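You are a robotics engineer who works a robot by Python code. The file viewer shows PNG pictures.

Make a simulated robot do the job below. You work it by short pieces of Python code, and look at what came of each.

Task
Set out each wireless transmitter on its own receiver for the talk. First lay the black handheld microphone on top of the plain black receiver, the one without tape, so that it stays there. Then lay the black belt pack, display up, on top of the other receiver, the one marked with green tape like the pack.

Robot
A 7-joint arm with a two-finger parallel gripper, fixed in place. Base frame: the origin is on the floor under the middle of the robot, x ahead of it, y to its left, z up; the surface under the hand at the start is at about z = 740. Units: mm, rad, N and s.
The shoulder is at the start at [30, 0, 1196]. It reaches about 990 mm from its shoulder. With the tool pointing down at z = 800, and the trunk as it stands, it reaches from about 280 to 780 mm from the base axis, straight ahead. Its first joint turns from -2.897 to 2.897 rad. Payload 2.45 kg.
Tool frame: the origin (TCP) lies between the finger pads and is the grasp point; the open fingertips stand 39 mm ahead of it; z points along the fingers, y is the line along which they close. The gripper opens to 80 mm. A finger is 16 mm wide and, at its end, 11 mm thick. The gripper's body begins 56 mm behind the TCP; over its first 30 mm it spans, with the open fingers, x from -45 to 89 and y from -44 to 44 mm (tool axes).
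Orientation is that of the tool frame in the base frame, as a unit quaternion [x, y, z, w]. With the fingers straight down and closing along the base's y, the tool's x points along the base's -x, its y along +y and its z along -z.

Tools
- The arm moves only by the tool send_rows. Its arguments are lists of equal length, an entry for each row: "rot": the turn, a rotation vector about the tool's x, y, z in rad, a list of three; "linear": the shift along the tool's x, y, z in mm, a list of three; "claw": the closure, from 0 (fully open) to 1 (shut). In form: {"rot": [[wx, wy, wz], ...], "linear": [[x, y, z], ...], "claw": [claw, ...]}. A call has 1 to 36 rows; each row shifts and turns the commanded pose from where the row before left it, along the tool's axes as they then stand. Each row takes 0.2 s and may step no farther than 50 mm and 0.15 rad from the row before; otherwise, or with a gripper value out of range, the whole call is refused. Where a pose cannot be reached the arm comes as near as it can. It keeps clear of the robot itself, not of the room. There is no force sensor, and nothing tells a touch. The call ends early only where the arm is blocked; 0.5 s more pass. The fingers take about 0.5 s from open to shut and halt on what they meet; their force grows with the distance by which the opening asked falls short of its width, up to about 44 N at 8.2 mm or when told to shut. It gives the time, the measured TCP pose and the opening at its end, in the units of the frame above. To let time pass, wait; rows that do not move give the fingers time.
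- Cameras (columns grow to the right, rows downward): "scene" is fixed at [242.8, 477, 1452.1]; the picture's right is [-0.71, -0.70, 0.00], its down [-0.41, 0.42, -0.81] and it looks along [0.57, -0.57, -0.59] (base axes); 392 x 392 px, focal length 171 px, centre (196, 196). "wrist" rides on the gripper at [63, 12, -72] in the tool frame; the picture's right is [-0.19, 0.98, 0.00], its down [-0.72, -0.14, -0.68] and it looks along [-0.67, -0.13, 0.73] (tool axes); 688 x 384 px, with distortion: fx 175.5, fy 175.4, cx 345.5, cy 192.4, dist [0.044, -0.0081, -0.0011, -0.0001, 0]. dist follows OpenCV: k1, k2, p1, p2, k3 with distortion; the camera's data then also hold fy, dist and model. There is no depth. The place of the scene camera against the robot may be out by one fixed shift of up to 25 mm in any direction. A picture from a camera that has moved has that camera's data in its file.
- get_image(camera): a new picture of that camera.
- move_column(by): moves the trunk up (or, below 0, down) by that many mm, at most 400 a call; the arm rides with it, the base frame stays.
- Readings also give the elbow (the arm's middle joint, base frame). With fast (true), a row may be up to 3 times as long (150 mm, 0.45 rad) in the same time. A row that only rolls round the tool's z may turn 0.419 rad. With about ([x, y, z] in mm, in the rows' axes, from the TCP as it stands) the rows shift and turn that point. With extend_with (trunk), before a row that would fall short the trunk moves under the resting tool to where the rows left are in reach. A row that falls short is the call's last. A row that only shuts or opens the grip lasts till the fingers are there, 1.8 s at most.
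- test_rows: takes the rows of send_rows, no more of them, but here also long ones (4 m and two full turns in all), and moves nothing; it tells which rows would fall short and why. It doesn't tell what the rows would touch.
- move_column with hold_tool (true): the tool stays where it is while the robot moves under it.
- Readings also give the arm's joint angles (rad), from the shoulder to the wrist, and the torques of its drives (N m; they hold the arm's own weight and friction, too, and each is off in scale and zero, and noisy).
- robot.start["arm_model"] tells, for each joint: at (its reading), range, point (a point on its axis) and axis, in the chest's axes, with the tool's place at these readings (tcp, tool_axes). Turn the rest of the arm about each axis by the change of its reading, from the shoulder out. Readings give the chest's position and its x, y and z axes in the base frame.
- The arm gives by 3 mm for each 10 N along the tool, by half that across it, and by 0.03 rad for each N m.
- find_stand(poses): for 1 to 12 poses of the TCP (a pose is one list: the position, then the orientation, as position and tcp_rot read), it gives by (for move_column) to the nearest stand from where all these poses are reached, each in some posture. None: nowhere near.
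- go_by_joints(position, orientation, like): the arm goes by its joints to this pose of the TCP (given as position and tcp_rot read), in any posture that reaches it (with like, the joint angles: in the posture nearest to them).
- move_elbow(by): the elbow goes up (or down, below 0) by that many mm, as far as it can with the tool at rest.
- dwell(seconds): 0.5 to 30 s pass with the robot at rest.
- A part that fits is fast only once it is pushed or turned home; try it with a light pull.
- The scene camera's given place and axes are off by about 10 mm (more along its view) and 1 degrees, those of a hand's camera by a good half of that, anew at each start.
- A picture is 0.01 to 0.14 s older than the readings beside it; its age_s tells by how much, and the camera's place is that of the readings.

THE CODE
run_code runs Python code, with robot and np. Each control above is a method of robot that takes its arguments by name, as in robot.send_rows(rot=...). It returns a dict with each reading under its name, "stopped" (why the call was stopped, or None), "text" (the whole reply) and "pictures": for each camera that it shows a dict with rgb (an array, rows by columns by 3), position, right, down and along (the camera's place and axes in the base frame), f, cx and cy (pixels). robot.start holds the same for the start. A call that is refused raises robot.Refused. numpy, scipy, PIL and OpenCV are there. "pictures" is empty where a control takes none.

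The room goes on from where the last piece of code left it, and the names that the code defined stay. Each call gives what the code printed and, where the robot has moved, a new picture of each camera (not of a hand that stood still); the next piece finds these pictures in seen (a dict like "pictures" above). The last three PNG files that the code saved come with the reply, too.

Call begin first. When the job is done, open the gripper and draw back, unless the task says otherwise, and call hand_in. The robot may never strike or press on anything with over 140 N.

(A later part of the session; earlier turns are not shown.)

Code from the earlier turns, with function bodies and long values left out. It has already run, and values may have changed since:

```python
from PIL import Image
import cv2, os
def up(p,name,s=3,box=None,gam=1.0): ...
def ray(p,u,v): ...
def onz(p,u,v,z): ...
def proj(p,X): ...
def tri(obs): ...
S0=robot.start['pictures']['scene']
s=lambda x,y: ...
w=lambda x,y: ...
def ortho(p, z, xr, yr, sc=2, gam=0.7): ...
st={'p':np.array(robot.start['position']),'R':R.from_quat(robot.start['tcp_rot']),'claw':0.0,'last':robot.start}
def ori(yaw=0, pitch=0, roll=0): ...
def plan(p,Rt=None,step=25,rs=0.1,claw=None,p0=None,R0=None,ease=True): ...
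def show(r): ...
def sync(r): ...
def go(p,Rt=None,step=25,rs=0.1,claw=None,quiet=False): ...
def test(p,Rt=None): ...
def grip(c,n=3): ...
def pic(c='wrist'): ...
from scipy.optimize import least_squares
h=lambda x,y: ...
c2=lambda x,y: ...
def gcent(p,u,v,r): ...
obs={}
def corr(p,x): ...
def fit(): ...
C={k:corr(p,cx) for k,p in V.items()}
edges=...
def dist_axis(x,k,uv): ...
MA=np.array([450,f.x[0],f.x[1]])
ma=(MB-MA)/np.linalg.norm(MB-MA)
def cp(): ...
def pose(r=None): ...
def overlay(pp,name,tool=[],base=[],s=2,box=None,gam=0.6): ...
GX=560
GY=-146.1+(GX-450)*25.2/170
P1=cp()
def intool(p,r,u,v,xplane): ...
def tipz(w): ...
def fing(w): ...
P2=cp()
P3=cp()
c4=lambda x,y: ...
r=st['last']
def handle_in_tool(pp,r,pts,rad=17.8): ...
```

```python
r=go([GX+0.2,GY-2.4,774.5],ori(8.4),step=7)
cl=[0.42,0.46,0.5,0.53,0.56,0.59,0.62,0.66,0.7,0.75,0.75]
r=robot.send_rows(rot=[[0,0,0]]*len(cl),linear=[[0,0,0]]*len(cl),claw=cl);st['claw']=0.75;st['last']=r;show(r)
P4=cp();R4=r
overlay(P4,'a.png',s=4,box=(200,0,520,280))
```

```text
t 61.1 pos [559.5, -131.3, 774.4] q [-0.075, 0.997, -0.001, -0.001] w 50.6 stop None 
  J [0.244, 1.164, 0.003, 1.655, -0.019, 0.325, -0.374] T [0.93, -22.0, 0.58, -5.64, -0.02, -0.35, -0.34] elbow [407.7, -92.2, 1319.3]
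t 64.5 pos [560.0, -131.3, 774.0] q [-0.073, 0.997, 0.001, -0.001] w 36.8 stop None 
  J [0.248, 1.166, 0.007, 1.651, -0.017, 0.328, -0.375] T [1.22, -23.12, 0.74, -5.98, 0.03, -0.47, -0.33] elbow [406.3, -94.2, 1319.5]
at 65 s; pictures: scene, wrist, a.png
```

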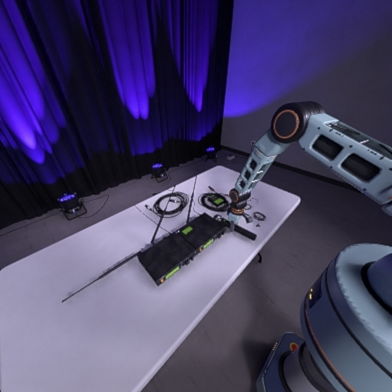

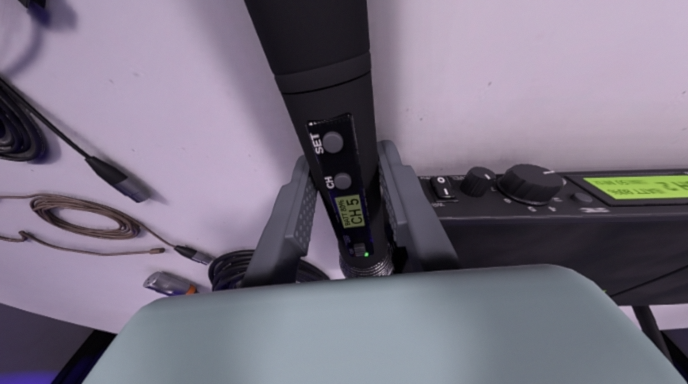

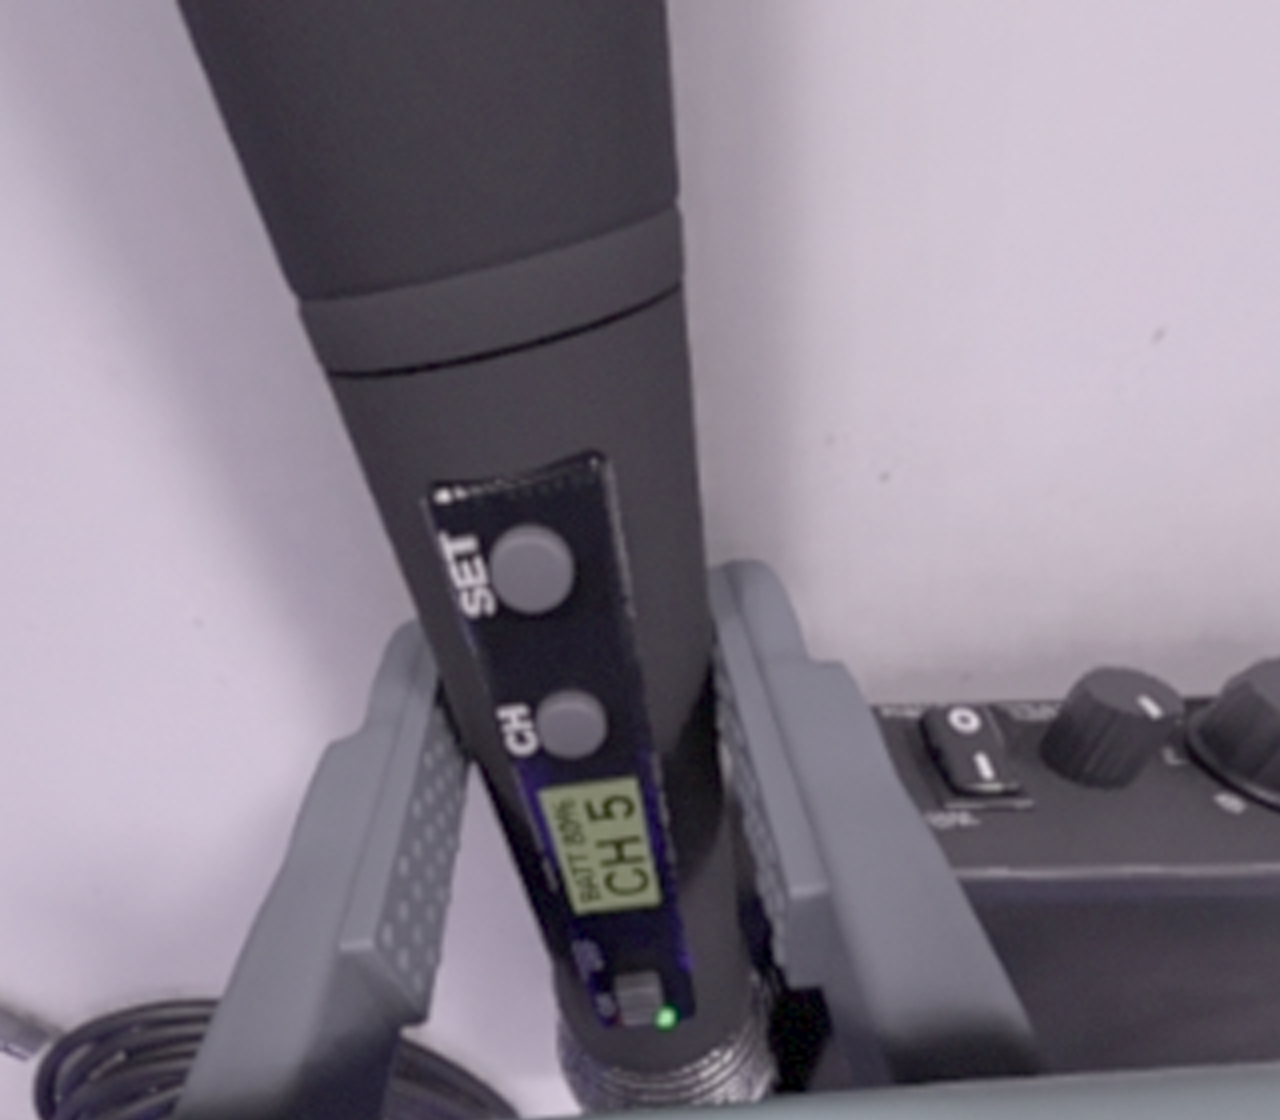

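```python
r=go([GX+0.2,GY-5,800],ori(8.4),step=6)
r=go([GX,GY-5,865],ori(8.4),step=15)
P5=cp();R5=r
overlay(P5,'a.png',s=4,box=(200,0,520,280))
for p in (P4,P5): print(gcent(p,366,254,5),gcent(p,350,211,22))
up(pic('scene'),'b.png',6,(130,150,300,300),0.7)
```

```text
t 66.9 pos [560.7, -134.0, 799.8] q [-0.073, 0.997, -0.001, -0.002] w 19.3 stop None 
  J [0.248, 1.108, 0.003, 1.681, -0.021, 0.354, -0.375] T [0.36, -21.33, 0.15, -6.07, 0.04, -0.26, -0.27] elbow [399.0, -94.0, 1343.2]
t 69.4 pos [558.6, -133.3, 865.6] q [-0.073, 0.997, -0.001, -0.002] w 19.7 stop None 
  J [0.251, 0.963, 0.005, 1.756, -0.023, 0.426, -0.375] T [0.4, -20.38, 0.1, -7.05, 0.05, -0.23, -0.32] elbow [371.1, -84.9, 1395.7]
(np.float64(366.08595725120665), np.float64(254.06986899563321)) (np.float64(350.1119389746319), np.float64(210.82810005321983))
(np.float64(366.0), np.float64(254.0)) (np.float64(350.00000000000017), np.float64(211.0000000000001))
at 69 s; pictures: scene, wrist, a.png, b.png
```

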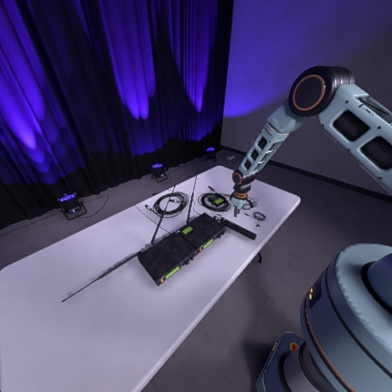

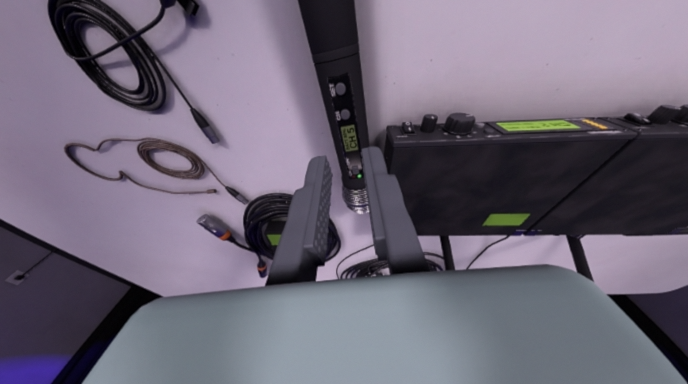

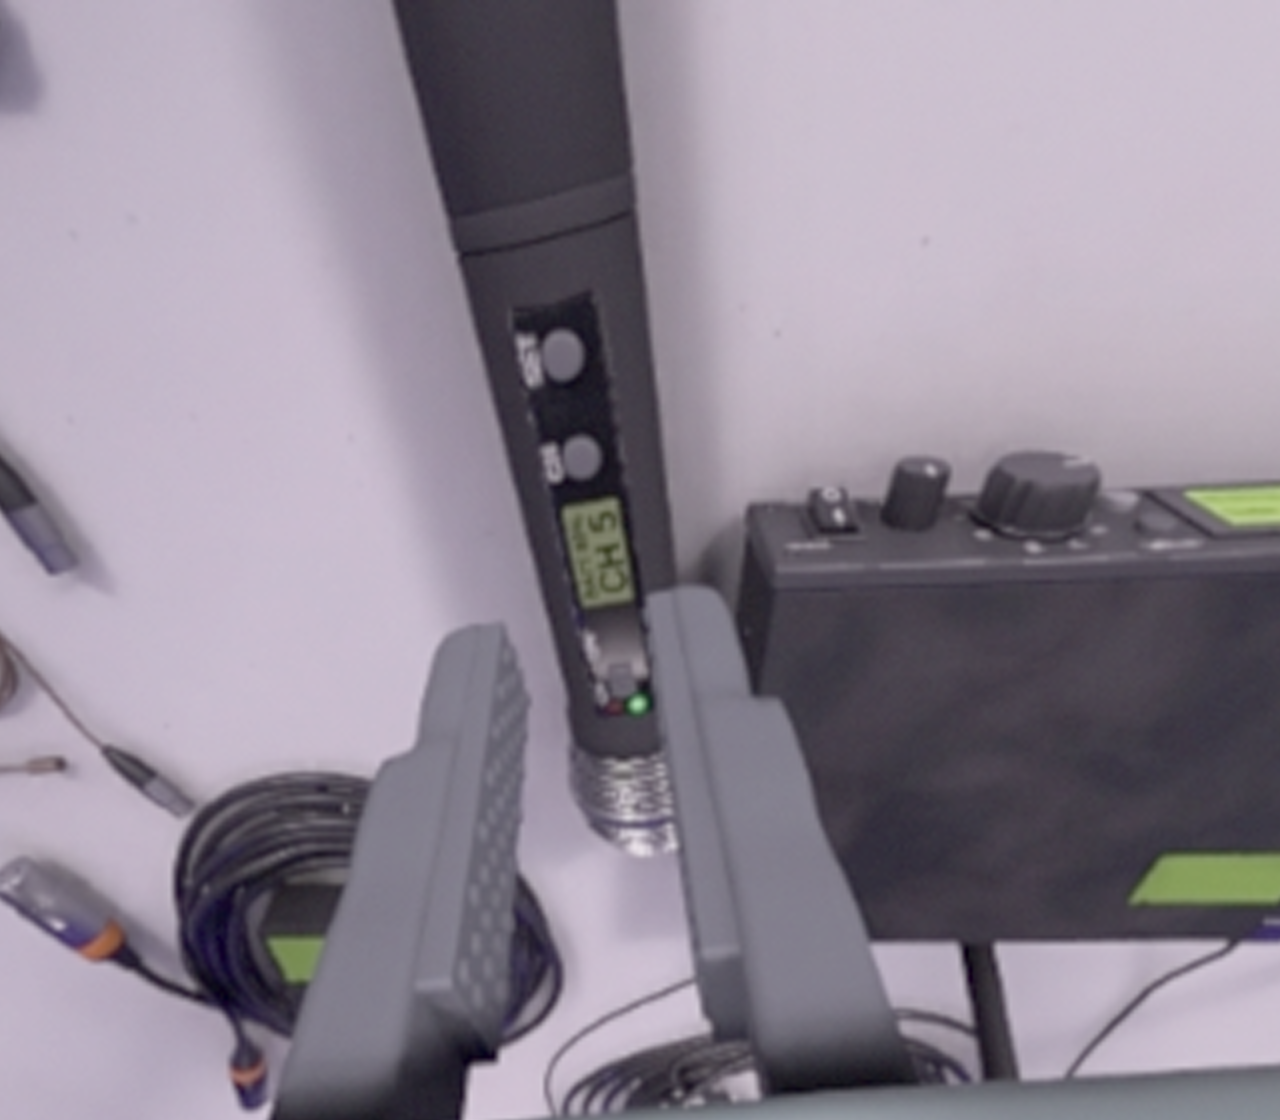

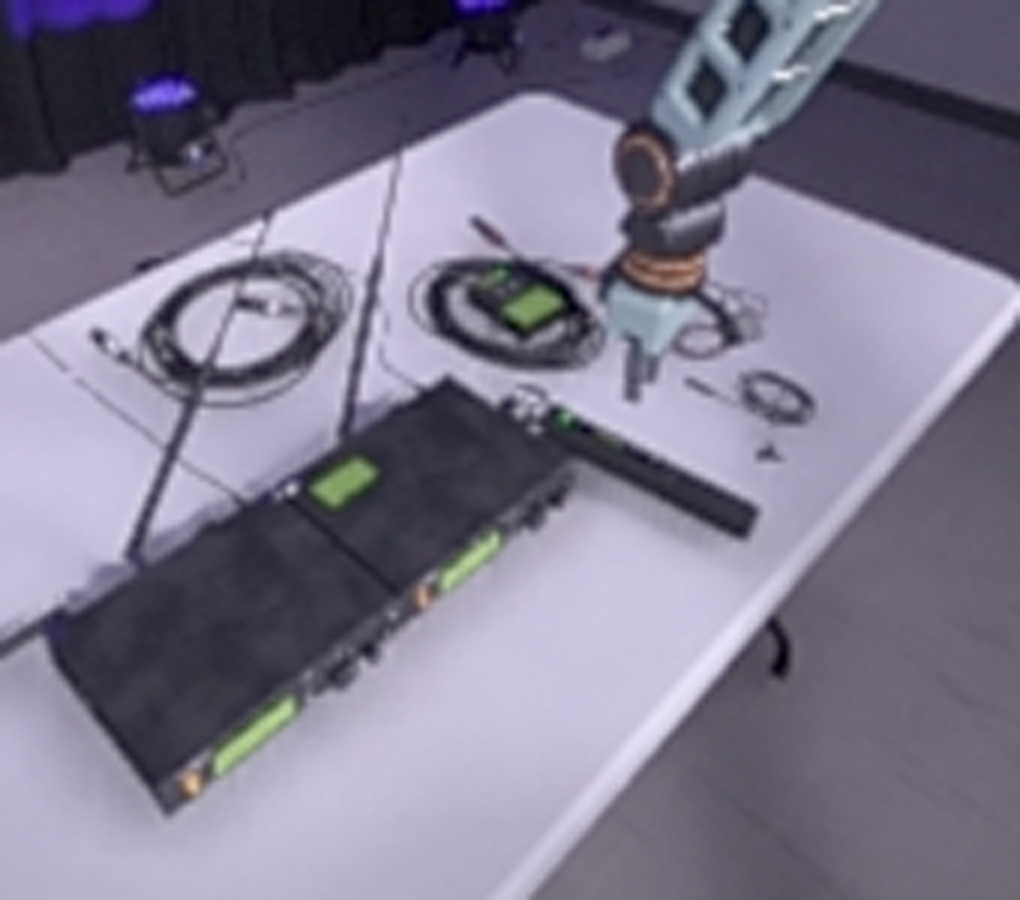

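```python
c1=lambda x,y:(200+(x+.5)/4-.5,20+(y+.5)/4-.5)
print('speckA',tri([(P1,*c1(932,187)),(P2,*c4(1067,315)),(P3,*c4(1146,344)),(P4,*c4(1159,334)),(P5,*c4(926,241)),(C['W2'],*c2(808,96)),(C['W10'],*h(856,216))]))
print('speckB',tri([(P1,*c1(771,284)),(P2,*c4(839,439)),(P3,*c4(875,484)),(P4,*c4(884,477)),(P5,*c4(778,333)),(C['W2'],*c2(661,227))]))
print('set',tri([(P1,*c1(541,306)),(P2,*c4(531,502)),(P3,*c4(516,581))]+[(C[k],*uv) for k,uv in obs['set'].items()]))
print('set after',onz(P5,*c4(562,355),783.4),'led after',onz(P5,*c4(638,704),784.7))
for p in (P1,P2,P3,P4,P5): print(p['position'],p['age_s'])
# handle radius with multi-distance views
C.update(P1=P1,P2=P2,P3=P3,P4=P4,P5=P5)
e2=[('P3',c4(*q)) for q in [(335,430),(673,400),(460,750),(700,640),(520,900),(715,830)]]+[('P2',c4(*q)) for q in [(371,345),(652,275),(450,600),(690,640)]]+[('P1',c1(*q)) for q in [(427,195),(623,150),(510,520),(680,560)]]+[e for e in edges if e in edges[2:6]+edges[8:14]+[edges[15],edges[16],edges[18]]]
f=least_squares(lambda x:[dist_axis(x,k,uv)-x[4] for k,uv in e2],[-145,760,-120,765,17],loss='soft_l1')
print(f.x,f.fun)
```

```text
speckA (array([525.7, -55. , 740.9]), [array([-0.1, -0. ]), array([0.8, 0. ]), array([-2. ,  1.9]), array([0.4, 0.8]), array([ 0.1, -0.2]), array([ 0.5, -0.8]), array([-0.3, -0.7])])
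speckB (array([541.4, -84.9, 739.4]), [array([-0.2,  0.1]), array([ 0.2, -0.1]), array([-1.5,  0.7]), array([ 0.5, -0.1]), array([ 0.1, -0.1]), array([ 0.5, -0.5])])
set (array([ 532. , -134.1,  783.3]), [array([-0.4,  0.2]), array([0.1, 0.5]), array([0.1, 2.3]), array([ 0., -1.]), array([-0.2, -0.7]), array([0.7, 0.2]), array([0.2, 0.2]), array([ 0. , -0.1])])
set after [ 533.4 -136.   783.4] led after [ 617.2 -121.1  784.7]
[ 498.  -126.5  917.3] 0.04
[ 498.9 -127.   865.5] 0.041
[ 498.3 -126.3  846.4] 0.046
[ 499.4 -128.8  846.1] 0.025
[ 499.3 -130.7  938.4] 0.039
[-146.   758.2 -121.   768.3   17.9] [ 0.   0.1  0.1  0.5 -0.2 -0.2 -0.3 -0.4  0.7 -0.4 -0.5 -0.2  1.1  1.4
 -0.6  0.  -1.2  0.1 -0.1 -0.5 -0.2 -0.2 -0.2  0.3  1.4 -0.   0.3]
at 69 s; pictures: none, as the robot has not moved
```

```python
r=grip(0.39)
GX=565;GY=-146.1+(GX-450)*25.2/170-2.4-1.5
r=go([GX,GY,800],ori(8.4),step=15)
r=go([GX,GY,778],ori(8.4),step=7)
P6=cp()
overlay(P6,'a.png',tool=fing(r['gripper_width']),s=4,box=(200,0,520,280))
```

```text
t 70.6 pos [558.0, -134.9, 866.1] q [-0.073, 0.997, 0.001, 0.001] w 48.5 stop None 
  J [0.262, 0.963, 0.014, 1.759, -0.021, 0.417, -0.382] T [0.27, -20.83, 0.7, -6.85, 0.07, -0.25, -0.26] elbow [373.5, -91.1, 1391.2]
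t 72.8 pos [562.6, -131.4, 800.2] q [-0.073, 0.997, 0.001, 0.001] w 48.5 stop None 
  J [0.253, 1.11, 0.012, 1.676, -0.021, 0.354, -0.375] T [0.74, -21.14, 0.76, -5.69, 0.02, -0.3, -0.3] elbow [395.8, -97.2, 1340.6]
t 74.6 pos [564.0, -132.8, 777.1] q [-0.073, 0.997, 0.001, 0.001] w 48.5 stop None 
  J [0.255, 1.159, 0.012, 1.644, -0.023, 0.337, -0.375] T [0.59, -21.61, 0.32, -6.32, 0.06, -0.16, -0.28] elbow [404.5, -97.5, 1319.1]
at 75 s; pictures: scene, wrist, a.png
```

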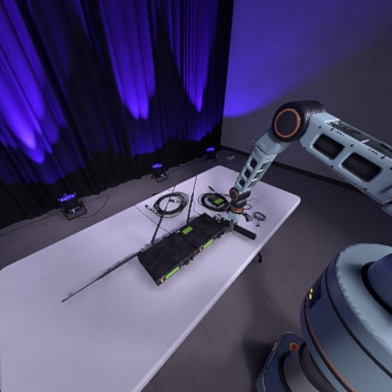

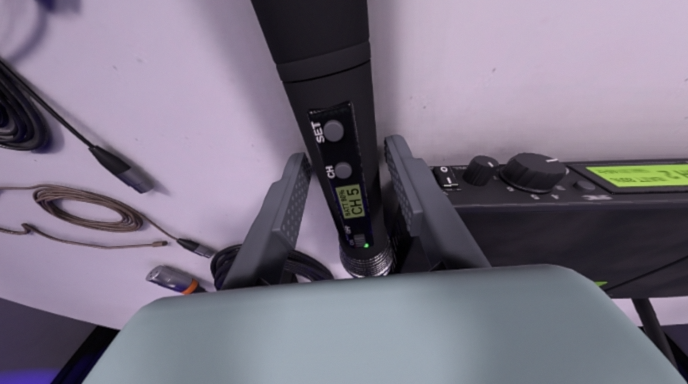

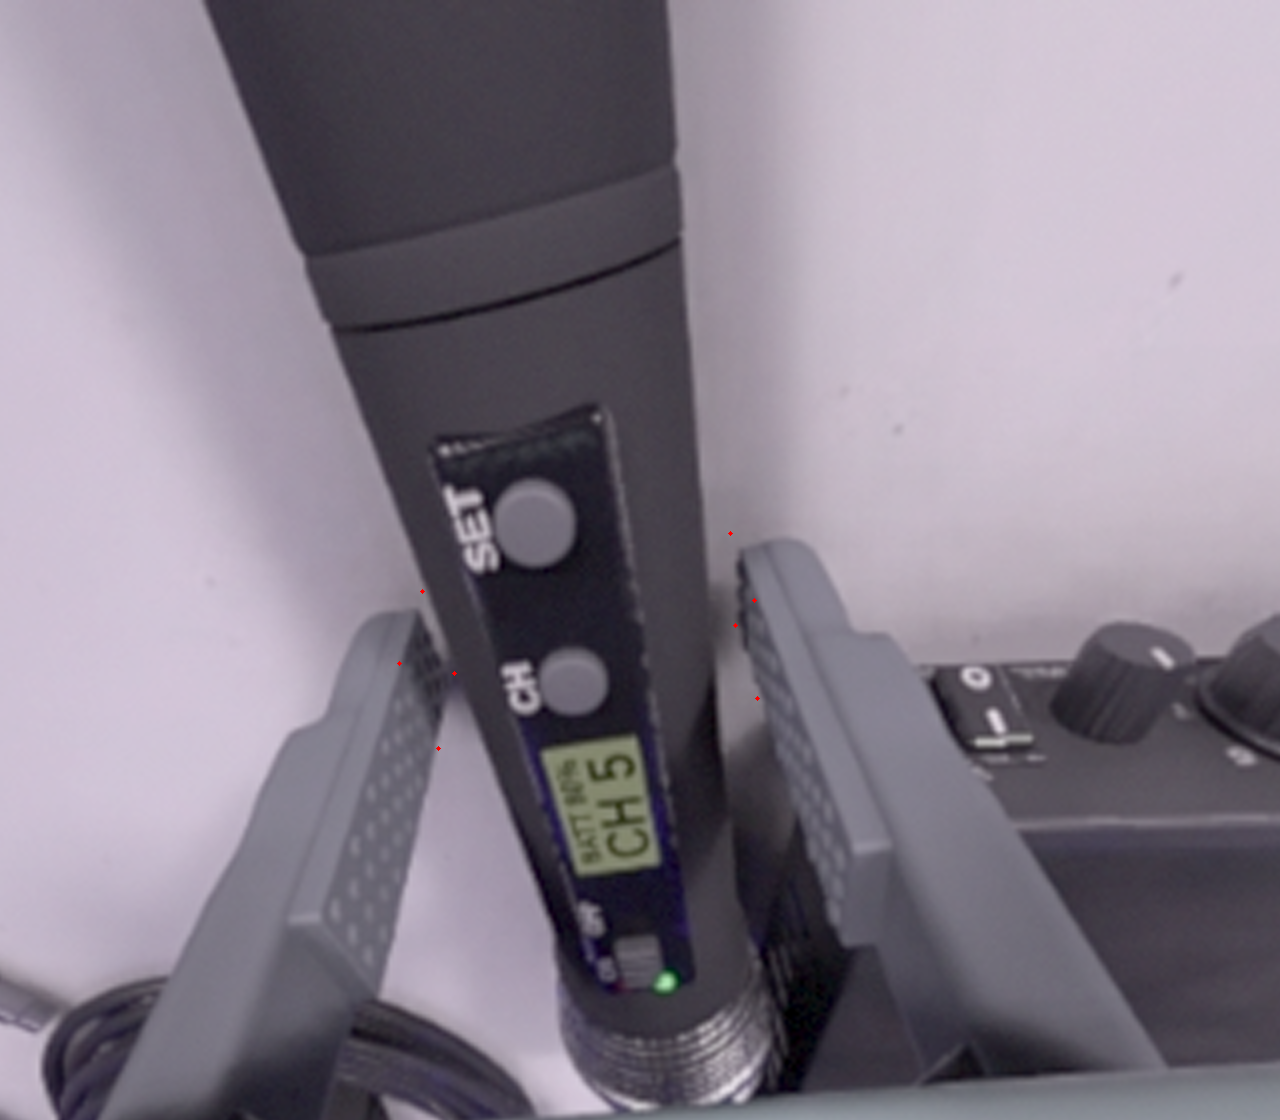

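```python
r=grip(0.46)
r=go([GX,GY,772],ori(8.4),step=4)
r=go([GX,GY,768.5],ori(8.4),step=4)
Pa=cp()
cl=[0.5,0.54,0.58,0.62,0.7,1,1]
r=robot.send_rows(rot=[[0,0,0]]*len(cl),linear=[[0,0,0]]*len(cl),claw=cl);st['claw']=1.0;st['last']=r;show(r)
Pb=cp()
r=go([GX,GY,775],ori(8.4),step=3)
Pc=cp()
def strip(ps,name,box=(260,0,440,290),s=3,gam=0.6):
    Image.fromarray(np.hstack([cv2.resize((255*(p['rgb'][box[1]:box[3],box[0]:box[2]]/255.)**gam).astype(np.uint8),None,fx=s,fy=s,interpolation=cv2.INTER_CUBIC) for p in ps])).save(name)
strip([Pa,Pb,Pc],'a.png')
```

```text
t 75.8 pos [564.5, -132.4, 779.1] q [-0.073, 0.997, 0.001, 0.001] w 43.6 stop None 
  J [0.255, 1.159, 0.012, 1.641, -0.023, 0.339, -0.375] T [0.27, -21.8, 0.47, -5.89, 0.03, -0.25, -0.25] elbow [404.5, -97.5, 1319.1]
t 77.4 pos [564.4, -132.8, 771.6] q [-0.073, 0.997, 0.001, 0.001] w 43.6 stop None 
  J [0.253, 1.173, 0.012, 1.635, -0.023, 0.332, -0.375] T [-0.13, -22.27, 0.27, -5.49, 0.04, -0.31, -0.23] elbow [408.5, -98.1, 1317.1]
t 77.9 pos [564.2, -132.2, 768.7] q [-0.073, 0.997, 0.001, 0.001] w 43.6 stop None 
  J [0.253, 1.182, 0.012, 1.628, -0.023, 0.33, -0.374] T [0.08, -21.52, 0.25, -5.99, 0.03, -0.31, -0.25] elbow [407.2, -94.8, 1312.8]
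t 80.1 pos [564.4, -132.7, 768.6] q [-0.073, 0.997, 0.001, 0.001] w 37.0 stop None 
  J [0.255, 1.182, 0.01, 1.627, -0.024, 0.332, -0.375] T [0.58, -22.73, 0.29, -6.31, 0.05, -0.29, -0.27] elbow [411.3, -96.5, 1309.8]
t 81.8 pos [564.4, -132.3, 776.3] q [-0.073, 0.997, 0.001, 0.001] w 37.0 stop None 
  J [0.251, 1.166, 0.01, 1.635, -0.023, 0.339, -0.372] T [0.6, -23.34, 0.39, -6.5, 0.06, -0.22, -0.32] elbow [405.2, -95.8, 1317.8]
at 82 s; pictures: scene, wrist, a.png
```

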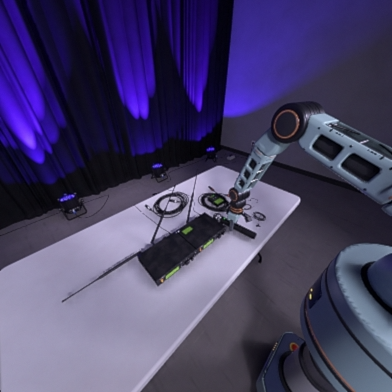

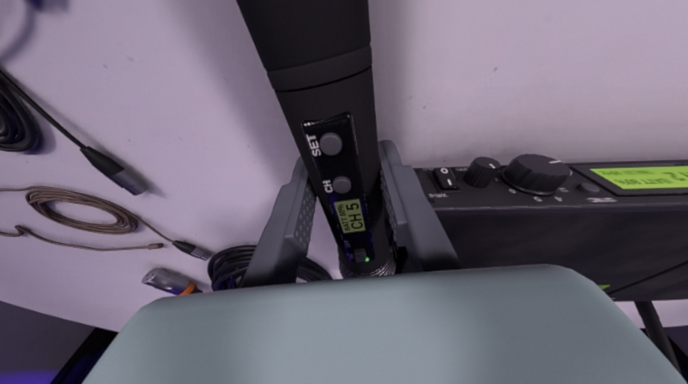

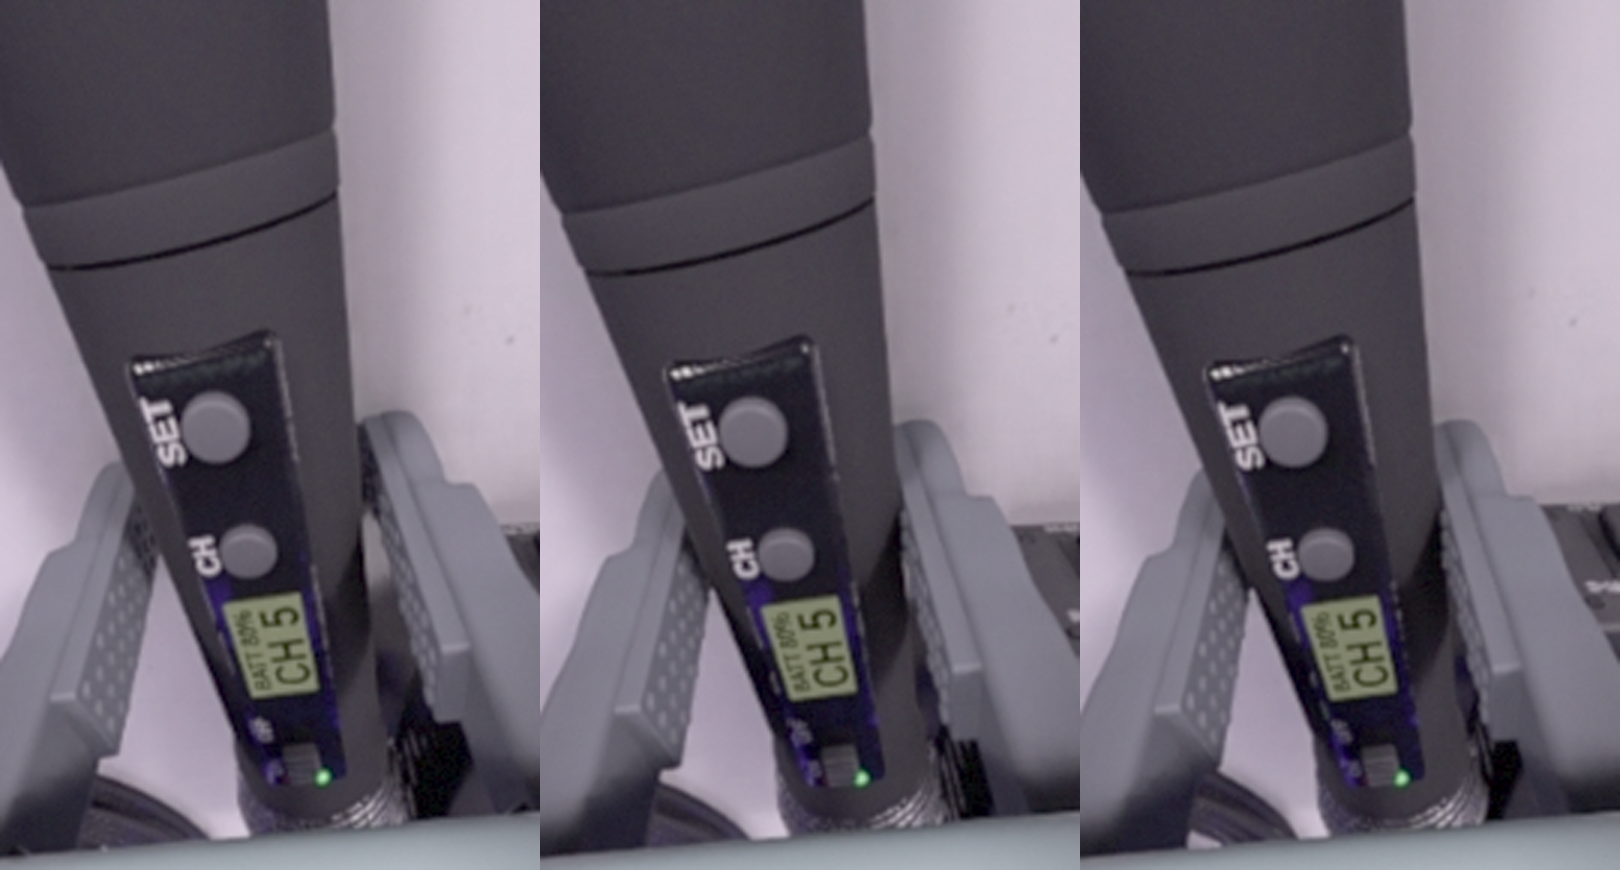

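```python
def feat(p): return np.round(np.r_[gcent(p,367,259,5),gcent(p,350,215,24)],2).tolist()
print(feat(Pb),feat(Pc))
r=robot.dwell(seconds=5);show(r);Pd=cp();print(feat(Pd))
r=go([GX,GY,782],ori(8.4),step=3);Pe=cp();print(feat(Pe))
if r['gripper_width']>35:
    r=go([GX,GY-3,792],ori(8.4),step=4);Pf=cp();print(feat(Pf))
strip([Pd,Pe,Pf],'a.png')
```

```text
[366.8, 259.09, 349.89, 215.53] [366.76, 259.1, 349.87, 215.51]
t 86.8 pos [564.5, -132.3, 776.3] q [-0.073, 0.997, 0.001, 0.001] w 37.0 stop None 
  J [0.251, 1.166, 0.01, 1.635, -0.023, 0.339, -0.372] T [0.32, -23.12, 0.07, -6.75, 0.03, -0.24, -0.29] elbow [405.2, -95.8, 1317.8]
[366.74, 259.09, 349.9, 215.54]
t 88.9 pos [565.3, -131.5, 783.0] q [-0.073, 0.997, 0.001, 0.0] w 37.0 stop None 
  J [0.251, 1.15, 0.012, 1.644, -0.023, 0.346, -0.372] T [0.08, -23.53, 0.43, -6.86, 0.07, -0.19, -0.27] elbow [404.0, -94.8, 1326.5]
[366.75, 259.11, 349.89, 215.56]
t 90.5 pos [564.8, -134.8, 791.9] q [-0.073, 0.997, 0.001, 0.0] w 37.0 stop None 
  J [0.258, 1.127, 0.012, 1.658, -0.024, 0.356, -0.375] T [0.8, -23.06, 0.04, -6.57, -0.04, -0.19, -0.32] elbow [401.3, -96.0, 1334.1]
[366.76, 259.12, 349.87, 215.55]
at 90 s; pictures: scene, wrist, a.png
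```

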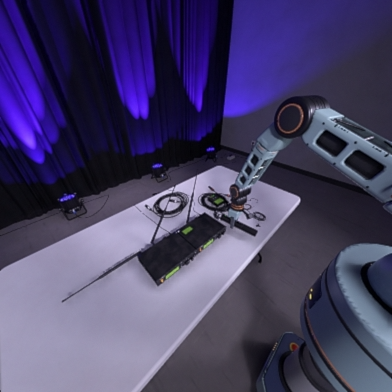

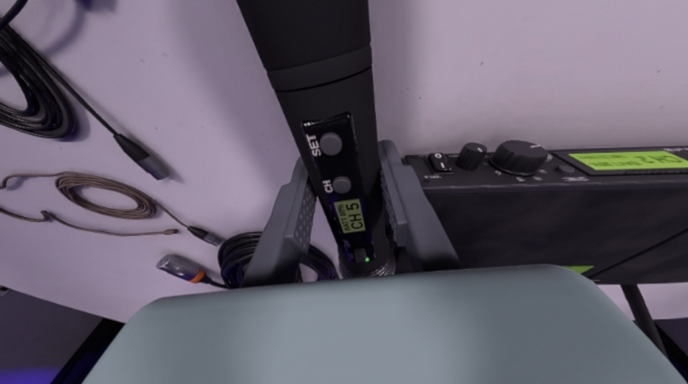

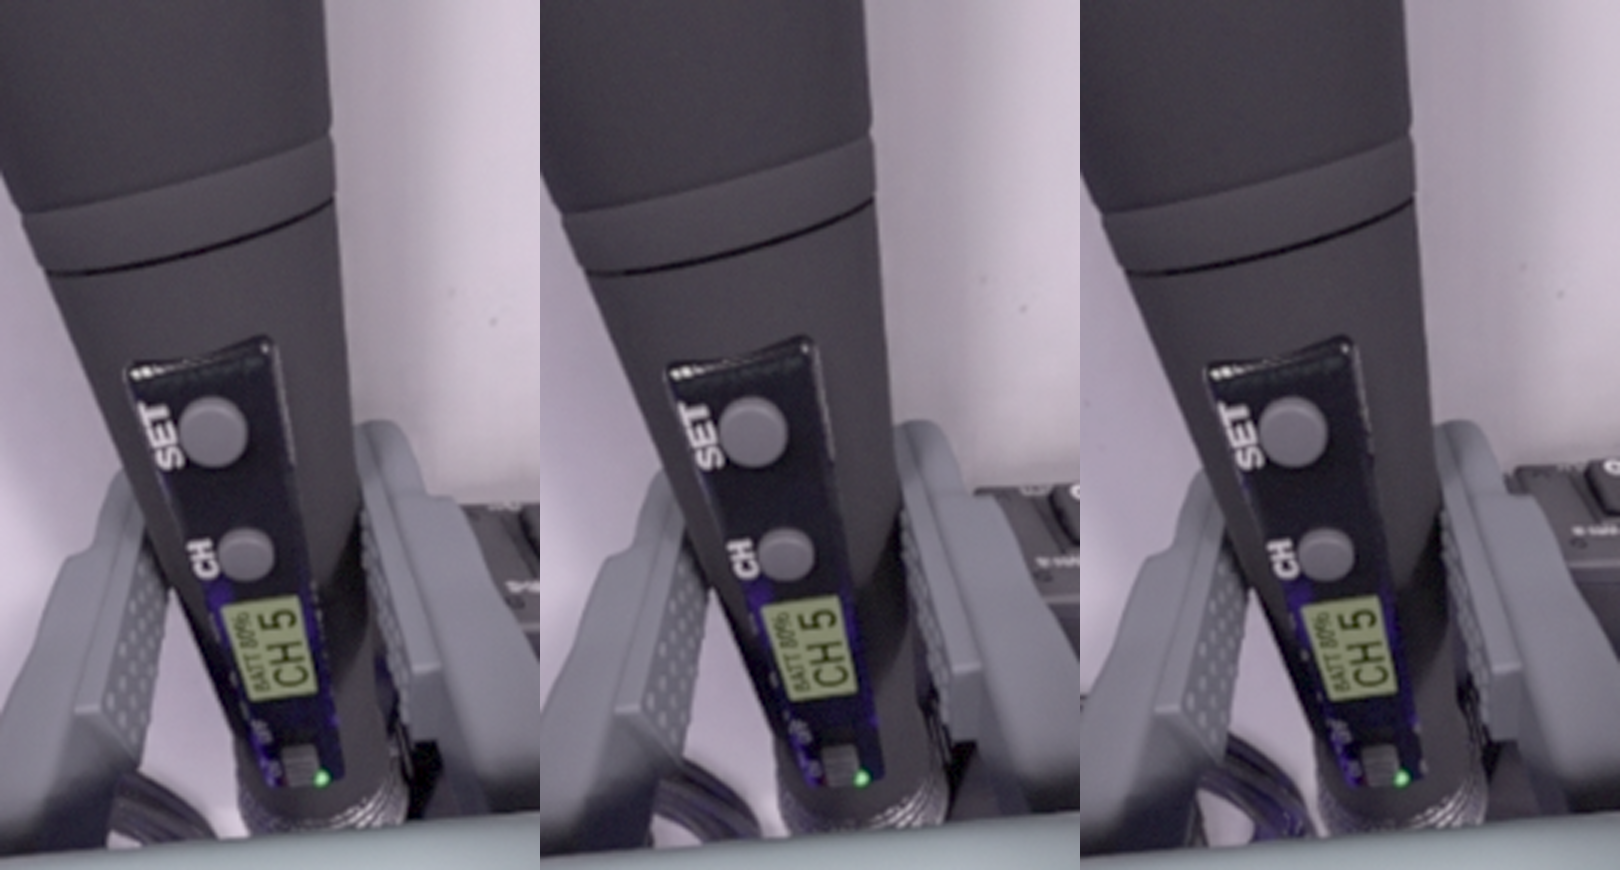

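```python
r=go([GX,GY-5,845],ori(8.4),step=10);print(feat(cp()))
assert r['gripper_width']>35
r=go([500,-60,845],ori(-20),step=15,rs=0.06);print(feat(cp()))
assert r['gripper_width']>35
r=go([510,255,845],ori(-91.3),step=20,rs=0.07);Pg=cp();print(feat(Pg))
up(pic('scene'),'b.png',6,(110,170,280,320),0.7)
```

```text
t 92.6 pos [565.4, -136.3, 846.3] q [-0.073, 0.997, 0.001, 0.0] w 37.0 stop None 
  J [0.248, 1.014, -0.007, 1.714, 0.021, 0.415, -0.417] T [-0.17, -22.56, -0.13, -7.56, 0.01, -0.2, -0.25] elbow [385.5, -90.1, 1376.2]
[366.77, 259.11, 349.87, 215.43]
t 95.3 pos [502.0, -58.3, 845.4] q [0.174, 0.985, 0.0, 0.0] w 37.0 stop None 
  J [0.059, 0.935, -0.079, 1.976, 0.271, 0.243, -0.021] T [0.09, -20.55, -0.74, -5.21, 0.05, -0.21, -0.24] elbow [377.2, -25.8, 1406.4]
[366.71, 259.12, 349.52, 215.2]
t 99.9 pos [510.6, 258.6, 847.7] q [0.714, 0.7, -0.002, 0.0] w 37.0 stop None 
  J [-0.831, 1.07, -0.45, 1.738, 0.833, 0.539, 1.433] T [0.33, -22.21, -5.83, -6.63, -0.01, -0.23, -0.27] elbow [295.7, 262.4, 1357.0]
[366.83, 258.98, 349.82, 215.41]
at 100 s; pictures: scene, wrist, b.png
```

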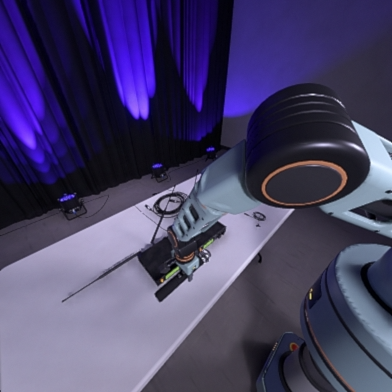

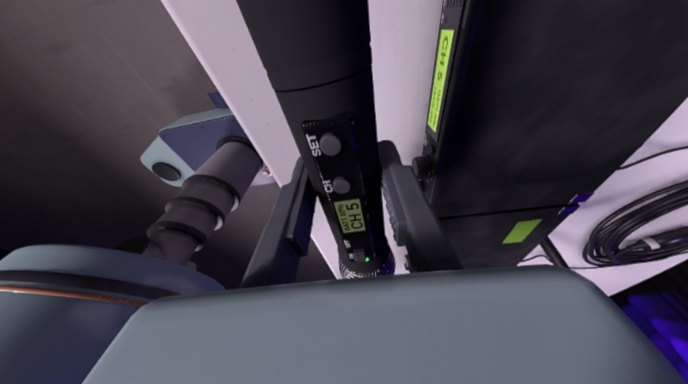

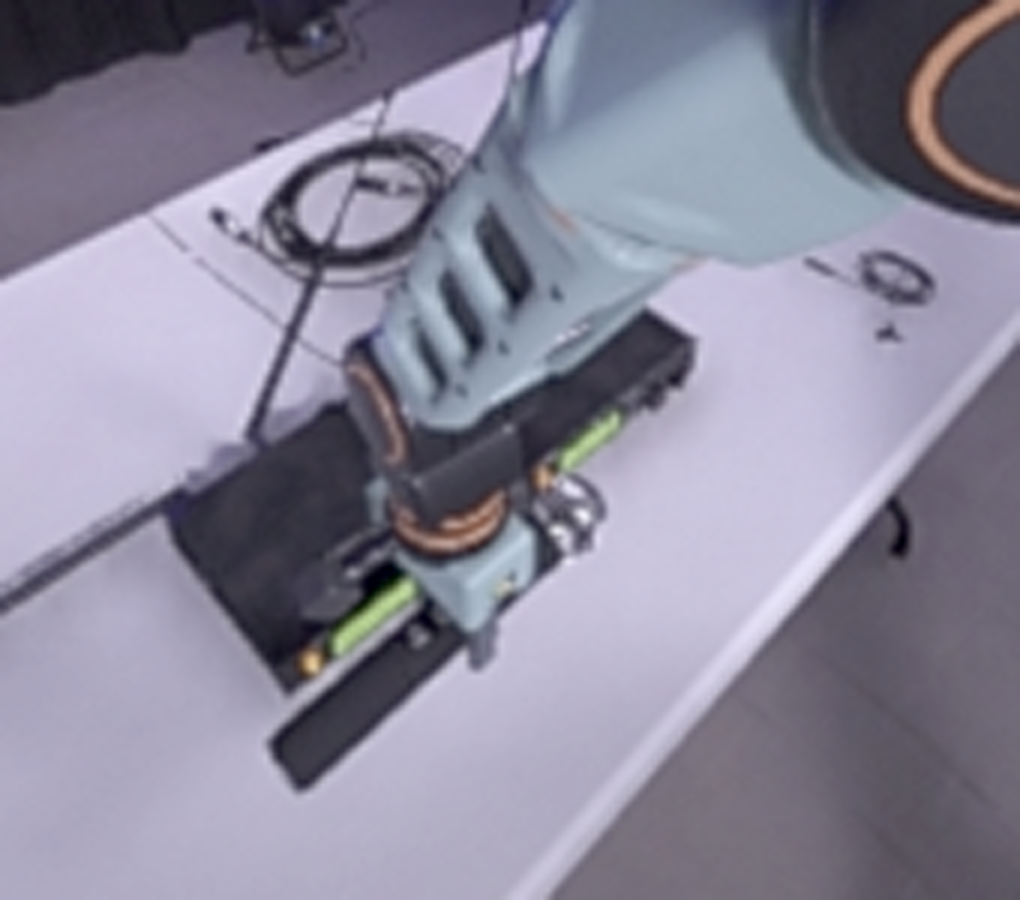

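```python
def line3(views):
    # views: (pic,uv1,uv2); returns x,y at z=780,900,1000
    N=[];D=[]
    for p,a,b in views:
        o,d1=ray(p,*a);_,d2=ray(p,*b);n=np.cross(d1,d2);n/=np.linalg.norm(n);N.append(n);D.append(n@o)
    N=np.array(N);D=np.array(D)
    for z in (780,900,1000):
        s_=np.linalg.lstsq(N[:,:2],D-N[:,2]*z,rcond=None)[0];print(z,s_,N[:,:2]@s_+N[:,2]*z-D)
line3([(C['W6'],h(990,160),h(1122,515)),(C['W5'],h(838,368),h(805,540)),(C['W4'],h(742,435),h(670,552)),(C['W7'],h(630,425),h(520,502)),(S0,s(253,553),s(385,220))])
line3([(C['W3'],h(699,445),h(670,552)),(C['W7'],h(400,250),h(5,335)),(C['W5'],h(684,472),h(674,552)),(S0,s(467,435),s(520,155))])
r=go([663,255,838],ori(-91.3),step=15);Ph=cp();print(feat(Ph))
up(Ph,'a.png',2,None,0.5)
up(pic('scene'),'b.png',6,(110,170,280,320),0.7)
```

```text
780 [784.5 228.8] [-0.9 -2.8 -1.7  0.9  4.6]
900 [784.3 149.5] [-2.6 -1.9 -0.8  0.2  5.1]
1000 [784.1  83.5] [-4.1 -1.1 -0.2 -0.4  5.6]
780 [761.   19.4] [-1.1  1.1 -0.8  0.7]
900 [764.8 -14.1] [ 0.3 -0.   0.6 -0.8]
1000 [768.  -42.1] [ 1.4 -1.   1.8 -2. ]
t 103.2 pos [661.6, 256.7, 838.7] q [0.716, 0.698, 0.001, 0.0] w 37.0 stop None 
  J [-0.665, 1.318, -0.543, 1.147, 0.721, 0.859, 1.592] T [0.87, -25.82, -6.5, -9.25, 0.05, -0.24, -0.34] elbow [356.8, 233.7, 1266.4]
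[366.78, 258.98, 349.74, 215.27]
at 103 s; pictures: scene, wrist, a.png, b.png
```

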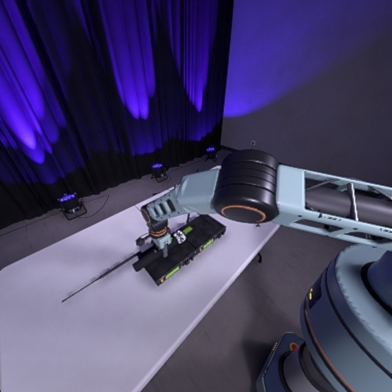

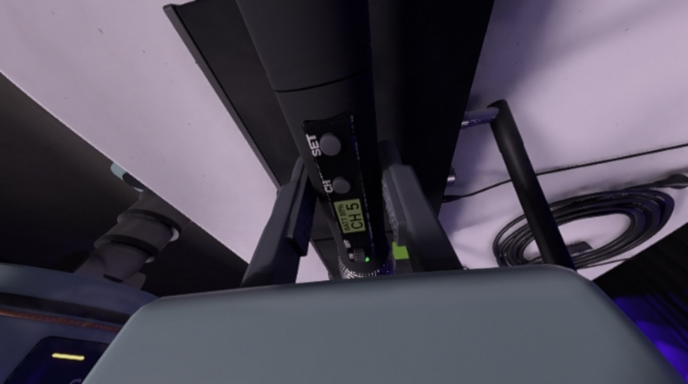

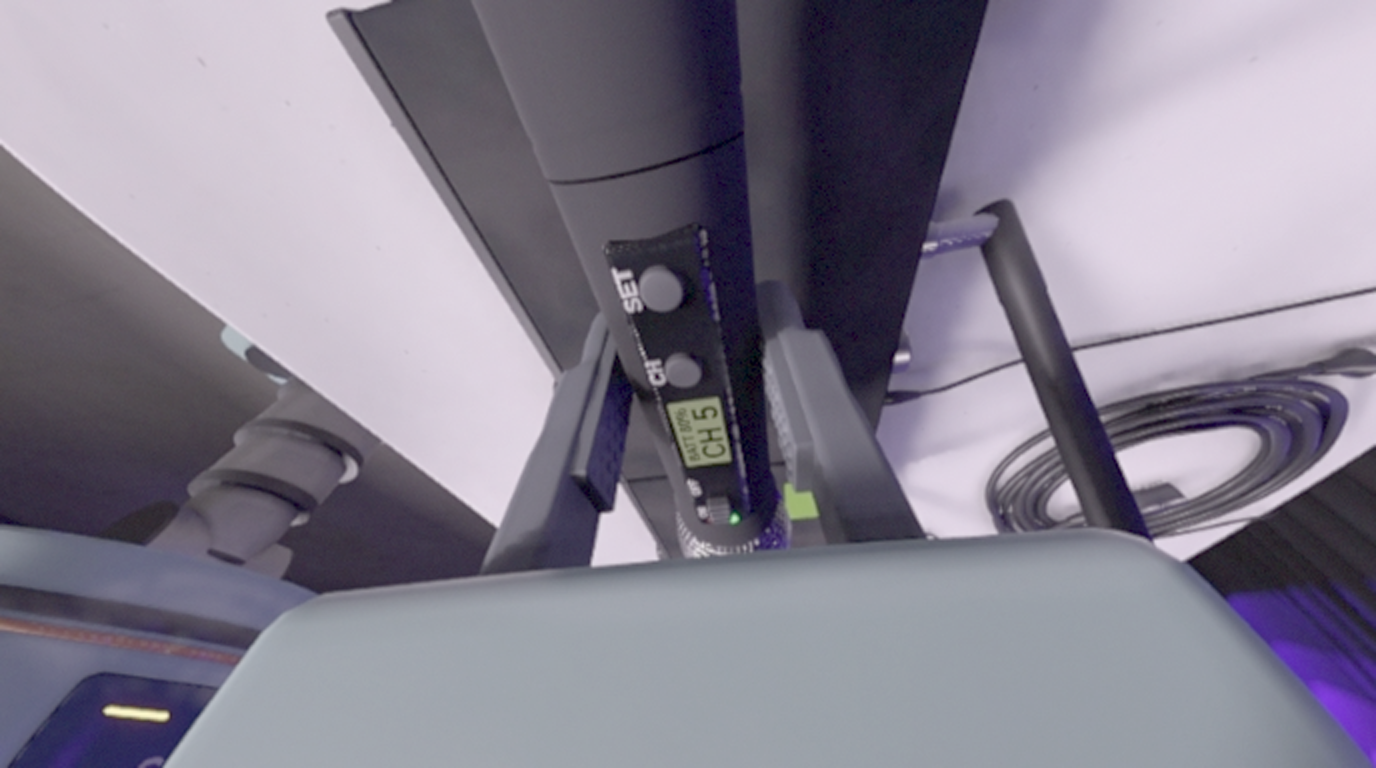

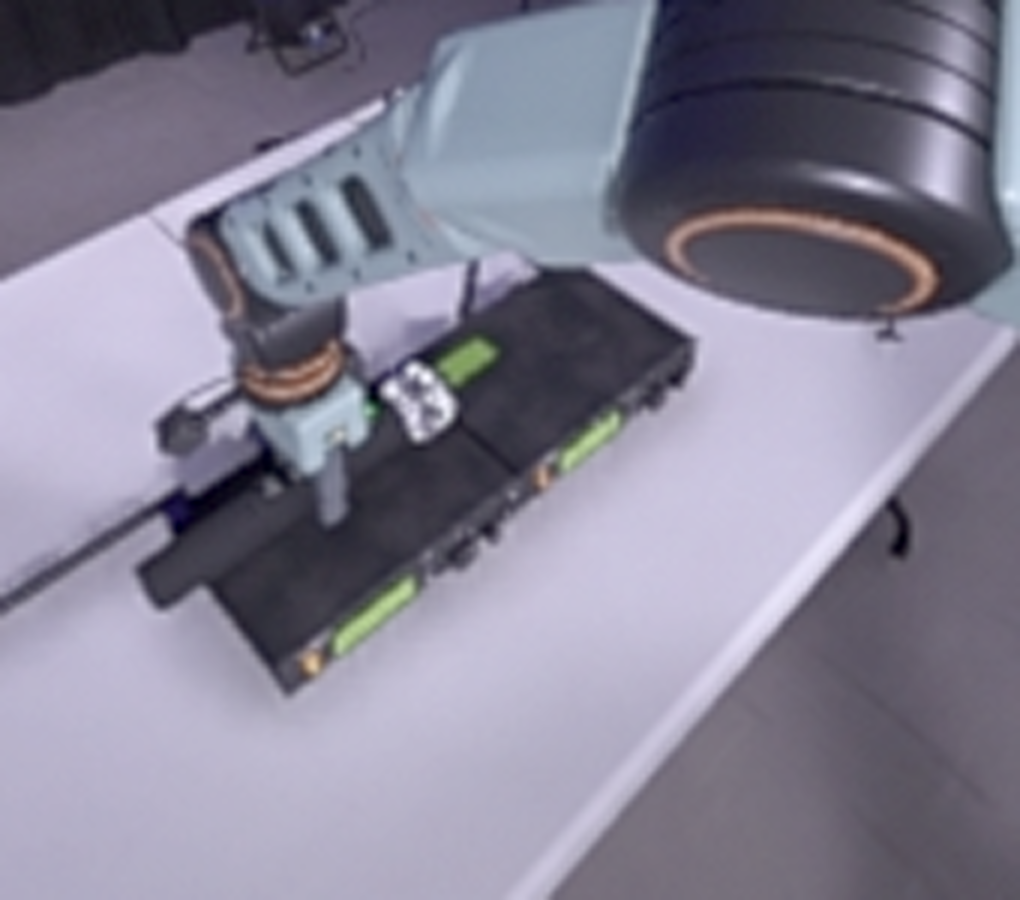

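```python
PX,PY=668,254
r=go([PX,PY,818],ori(-91.3),step=6);print(feat(cp()))
for z in (816,814.5,813,811.8):
    r=go([PX,PY,z],ori(-91.3),step=3);Pi=cp();print(z,feat(Pi))
up(Pi,'a.png',2,None,0.5)
```

```text
t 105.1 pos [668.0, 255.0, 819.0] q [0.716, 0.698, 0.001, 0.0] w 37.0 stop None 
  J [-0.646, 1.363, -0.534, 1.098, 0.723, 0.855, 1.599] T [0.61, -25.31, -6.22, -9.54, 0.04, -0.14, -0.23] elbow [365.6, 227.7, 1242.6]
[366.8, 259.0, 349.81, 215.3]
t 105.7 pos [669.2, 254.7, 816.1] q [0.716, 0.698, 0.001, 0.0] w 37.0 stop None 
  J [-0.644, 1.37, -0.534, 1.089, 0.723, 0.855, 1.6] T [0.7, -25.74, -5.9, -9.7, 0.07, -0.36, -0.29] elbow [367.9, 229.3, 1246.6]
816 [366.79, 259.01, 349.76, 215.26]
t 106.2 pos [667.6, 254.7, 814.7] q [0.716, 0.698, 0.001, 0.0] w 37.0 stop None 
  J [-0.646, 1.37, -0.532, 1.093, 0.724, 0.85, 1.599] T [-0.35, -25.6, -5.98, -8.81, 0.06, -0.33, -0.24] elbow [367.9, 229.3, 1246.6]
814.5 [366.8, 258.93, 349.71, 215.28]
t 106.8 pos [667.1, 255.3, 813.2] q [0.716, 0.698, 0.001, 0.0] w 37.0 stop None 
  J [-0.644, 1.375, -0.532, 1.087, 0.724, 0.85, 1.6] T [0.65, -25.72, -5.95, -9.54, 0.1, -0.32, -0.29] elbow [364.2, 225.8, 1237.7]
813 [366.83, 258.93, 349.81, 215.34]
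t 107.0 pos [667.2, 255.4, 813.2] q [0.716, 0.698, 0.001, 0.0] w 37.0 stop None 
  J [-0.644, 1.375, -0.532, 1.087, 0.724, 0.85, 1.6] T [0.24, -26.01, -5.81, -9.18, 0.02, -0.28, -0.28] elbow [364.2, 225.8, 1237.7]
811.8 [366.78, 258.99, 349.79, 215.31]
at 107 s; pictures: scene, wrist, a.png
```

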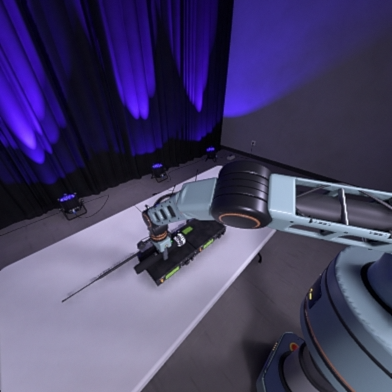

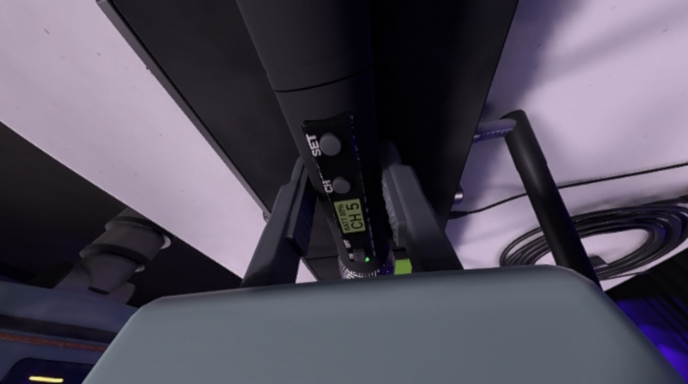

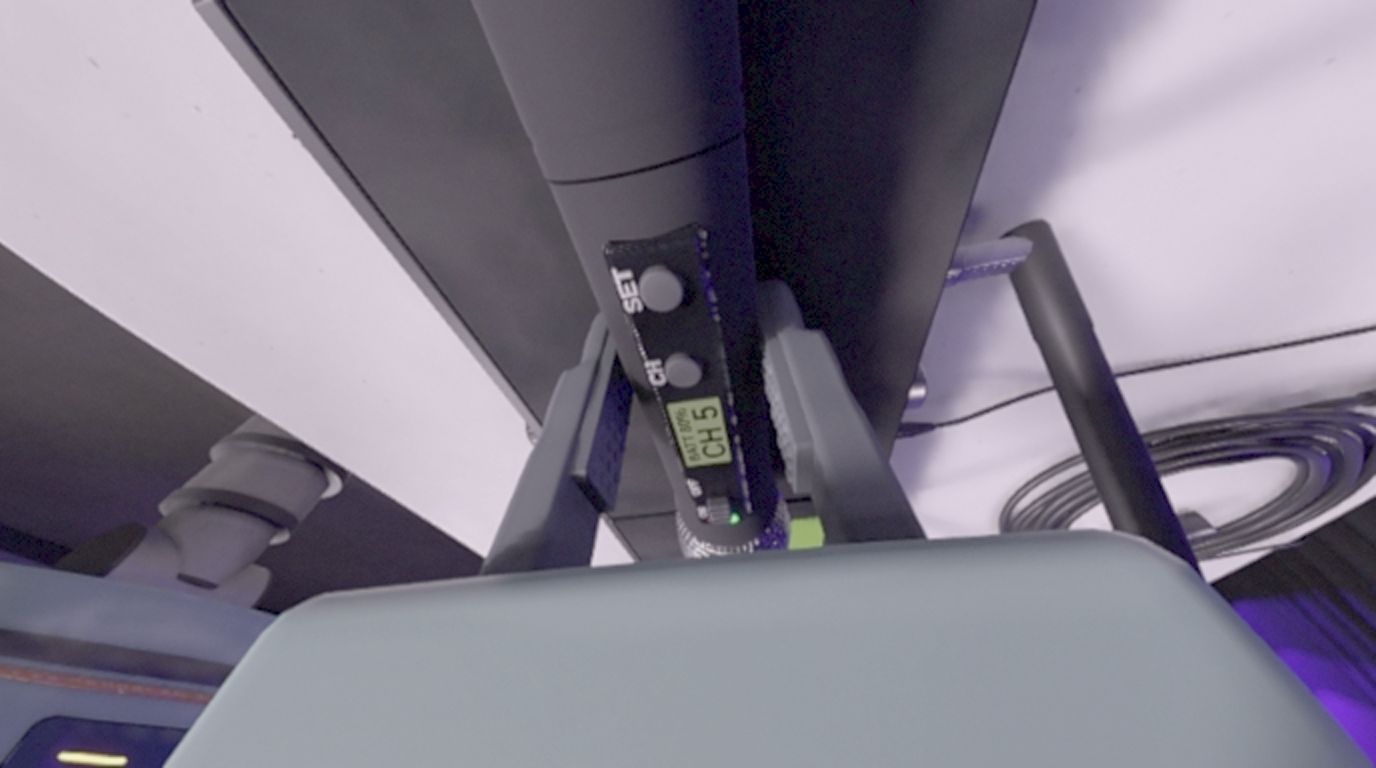

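```python
def settle(n=3):
    T=[]
    for i in range(n):
        r=robot.dwell(seconds=0.5);T.append(r['joint torques'])
    st['last']=r;return r,np.mean(T,0)
r,T0=settle();print(r['position'],np.round(T0,2).tolist())
for z in (810.8,809.8,808.8):
    r=go([PX,PY,z],ori(-91.3),step=3,quiet=True);r,T=settle();Pi=cp();print(z,r['position'],np.round(T,2).tolist(),feat(Pi))
    if T[1]>-24.0: break
```

```text
[667.2, 255.5, 813.3] [0.34, -25.97, -6.15, -9.24, 0.04, -0.29, -0.26]
810.8 [669.0, 254.7, 812.2] [0.28, -26.01, -5.92, -9.25, 0.05, -0.28, -0.29] [366.83, 258.96, 349.73, 215.36]
809.8 [667.9, 255.5, 812.4] [0.68, -25.05, -5.78, -8.39, 0.09, -0.26, -0.27] [366.8, 259.0, 349.8, 215.39]
808.8 [667.9, 253.2, 812.1] [1.11, -24.33, -5.57, -8.04, 0.13, -0.36, -0.3] [366.78, 259.0, 349.7, 215.29]
at 114 s; pictures: scene, wrist
```

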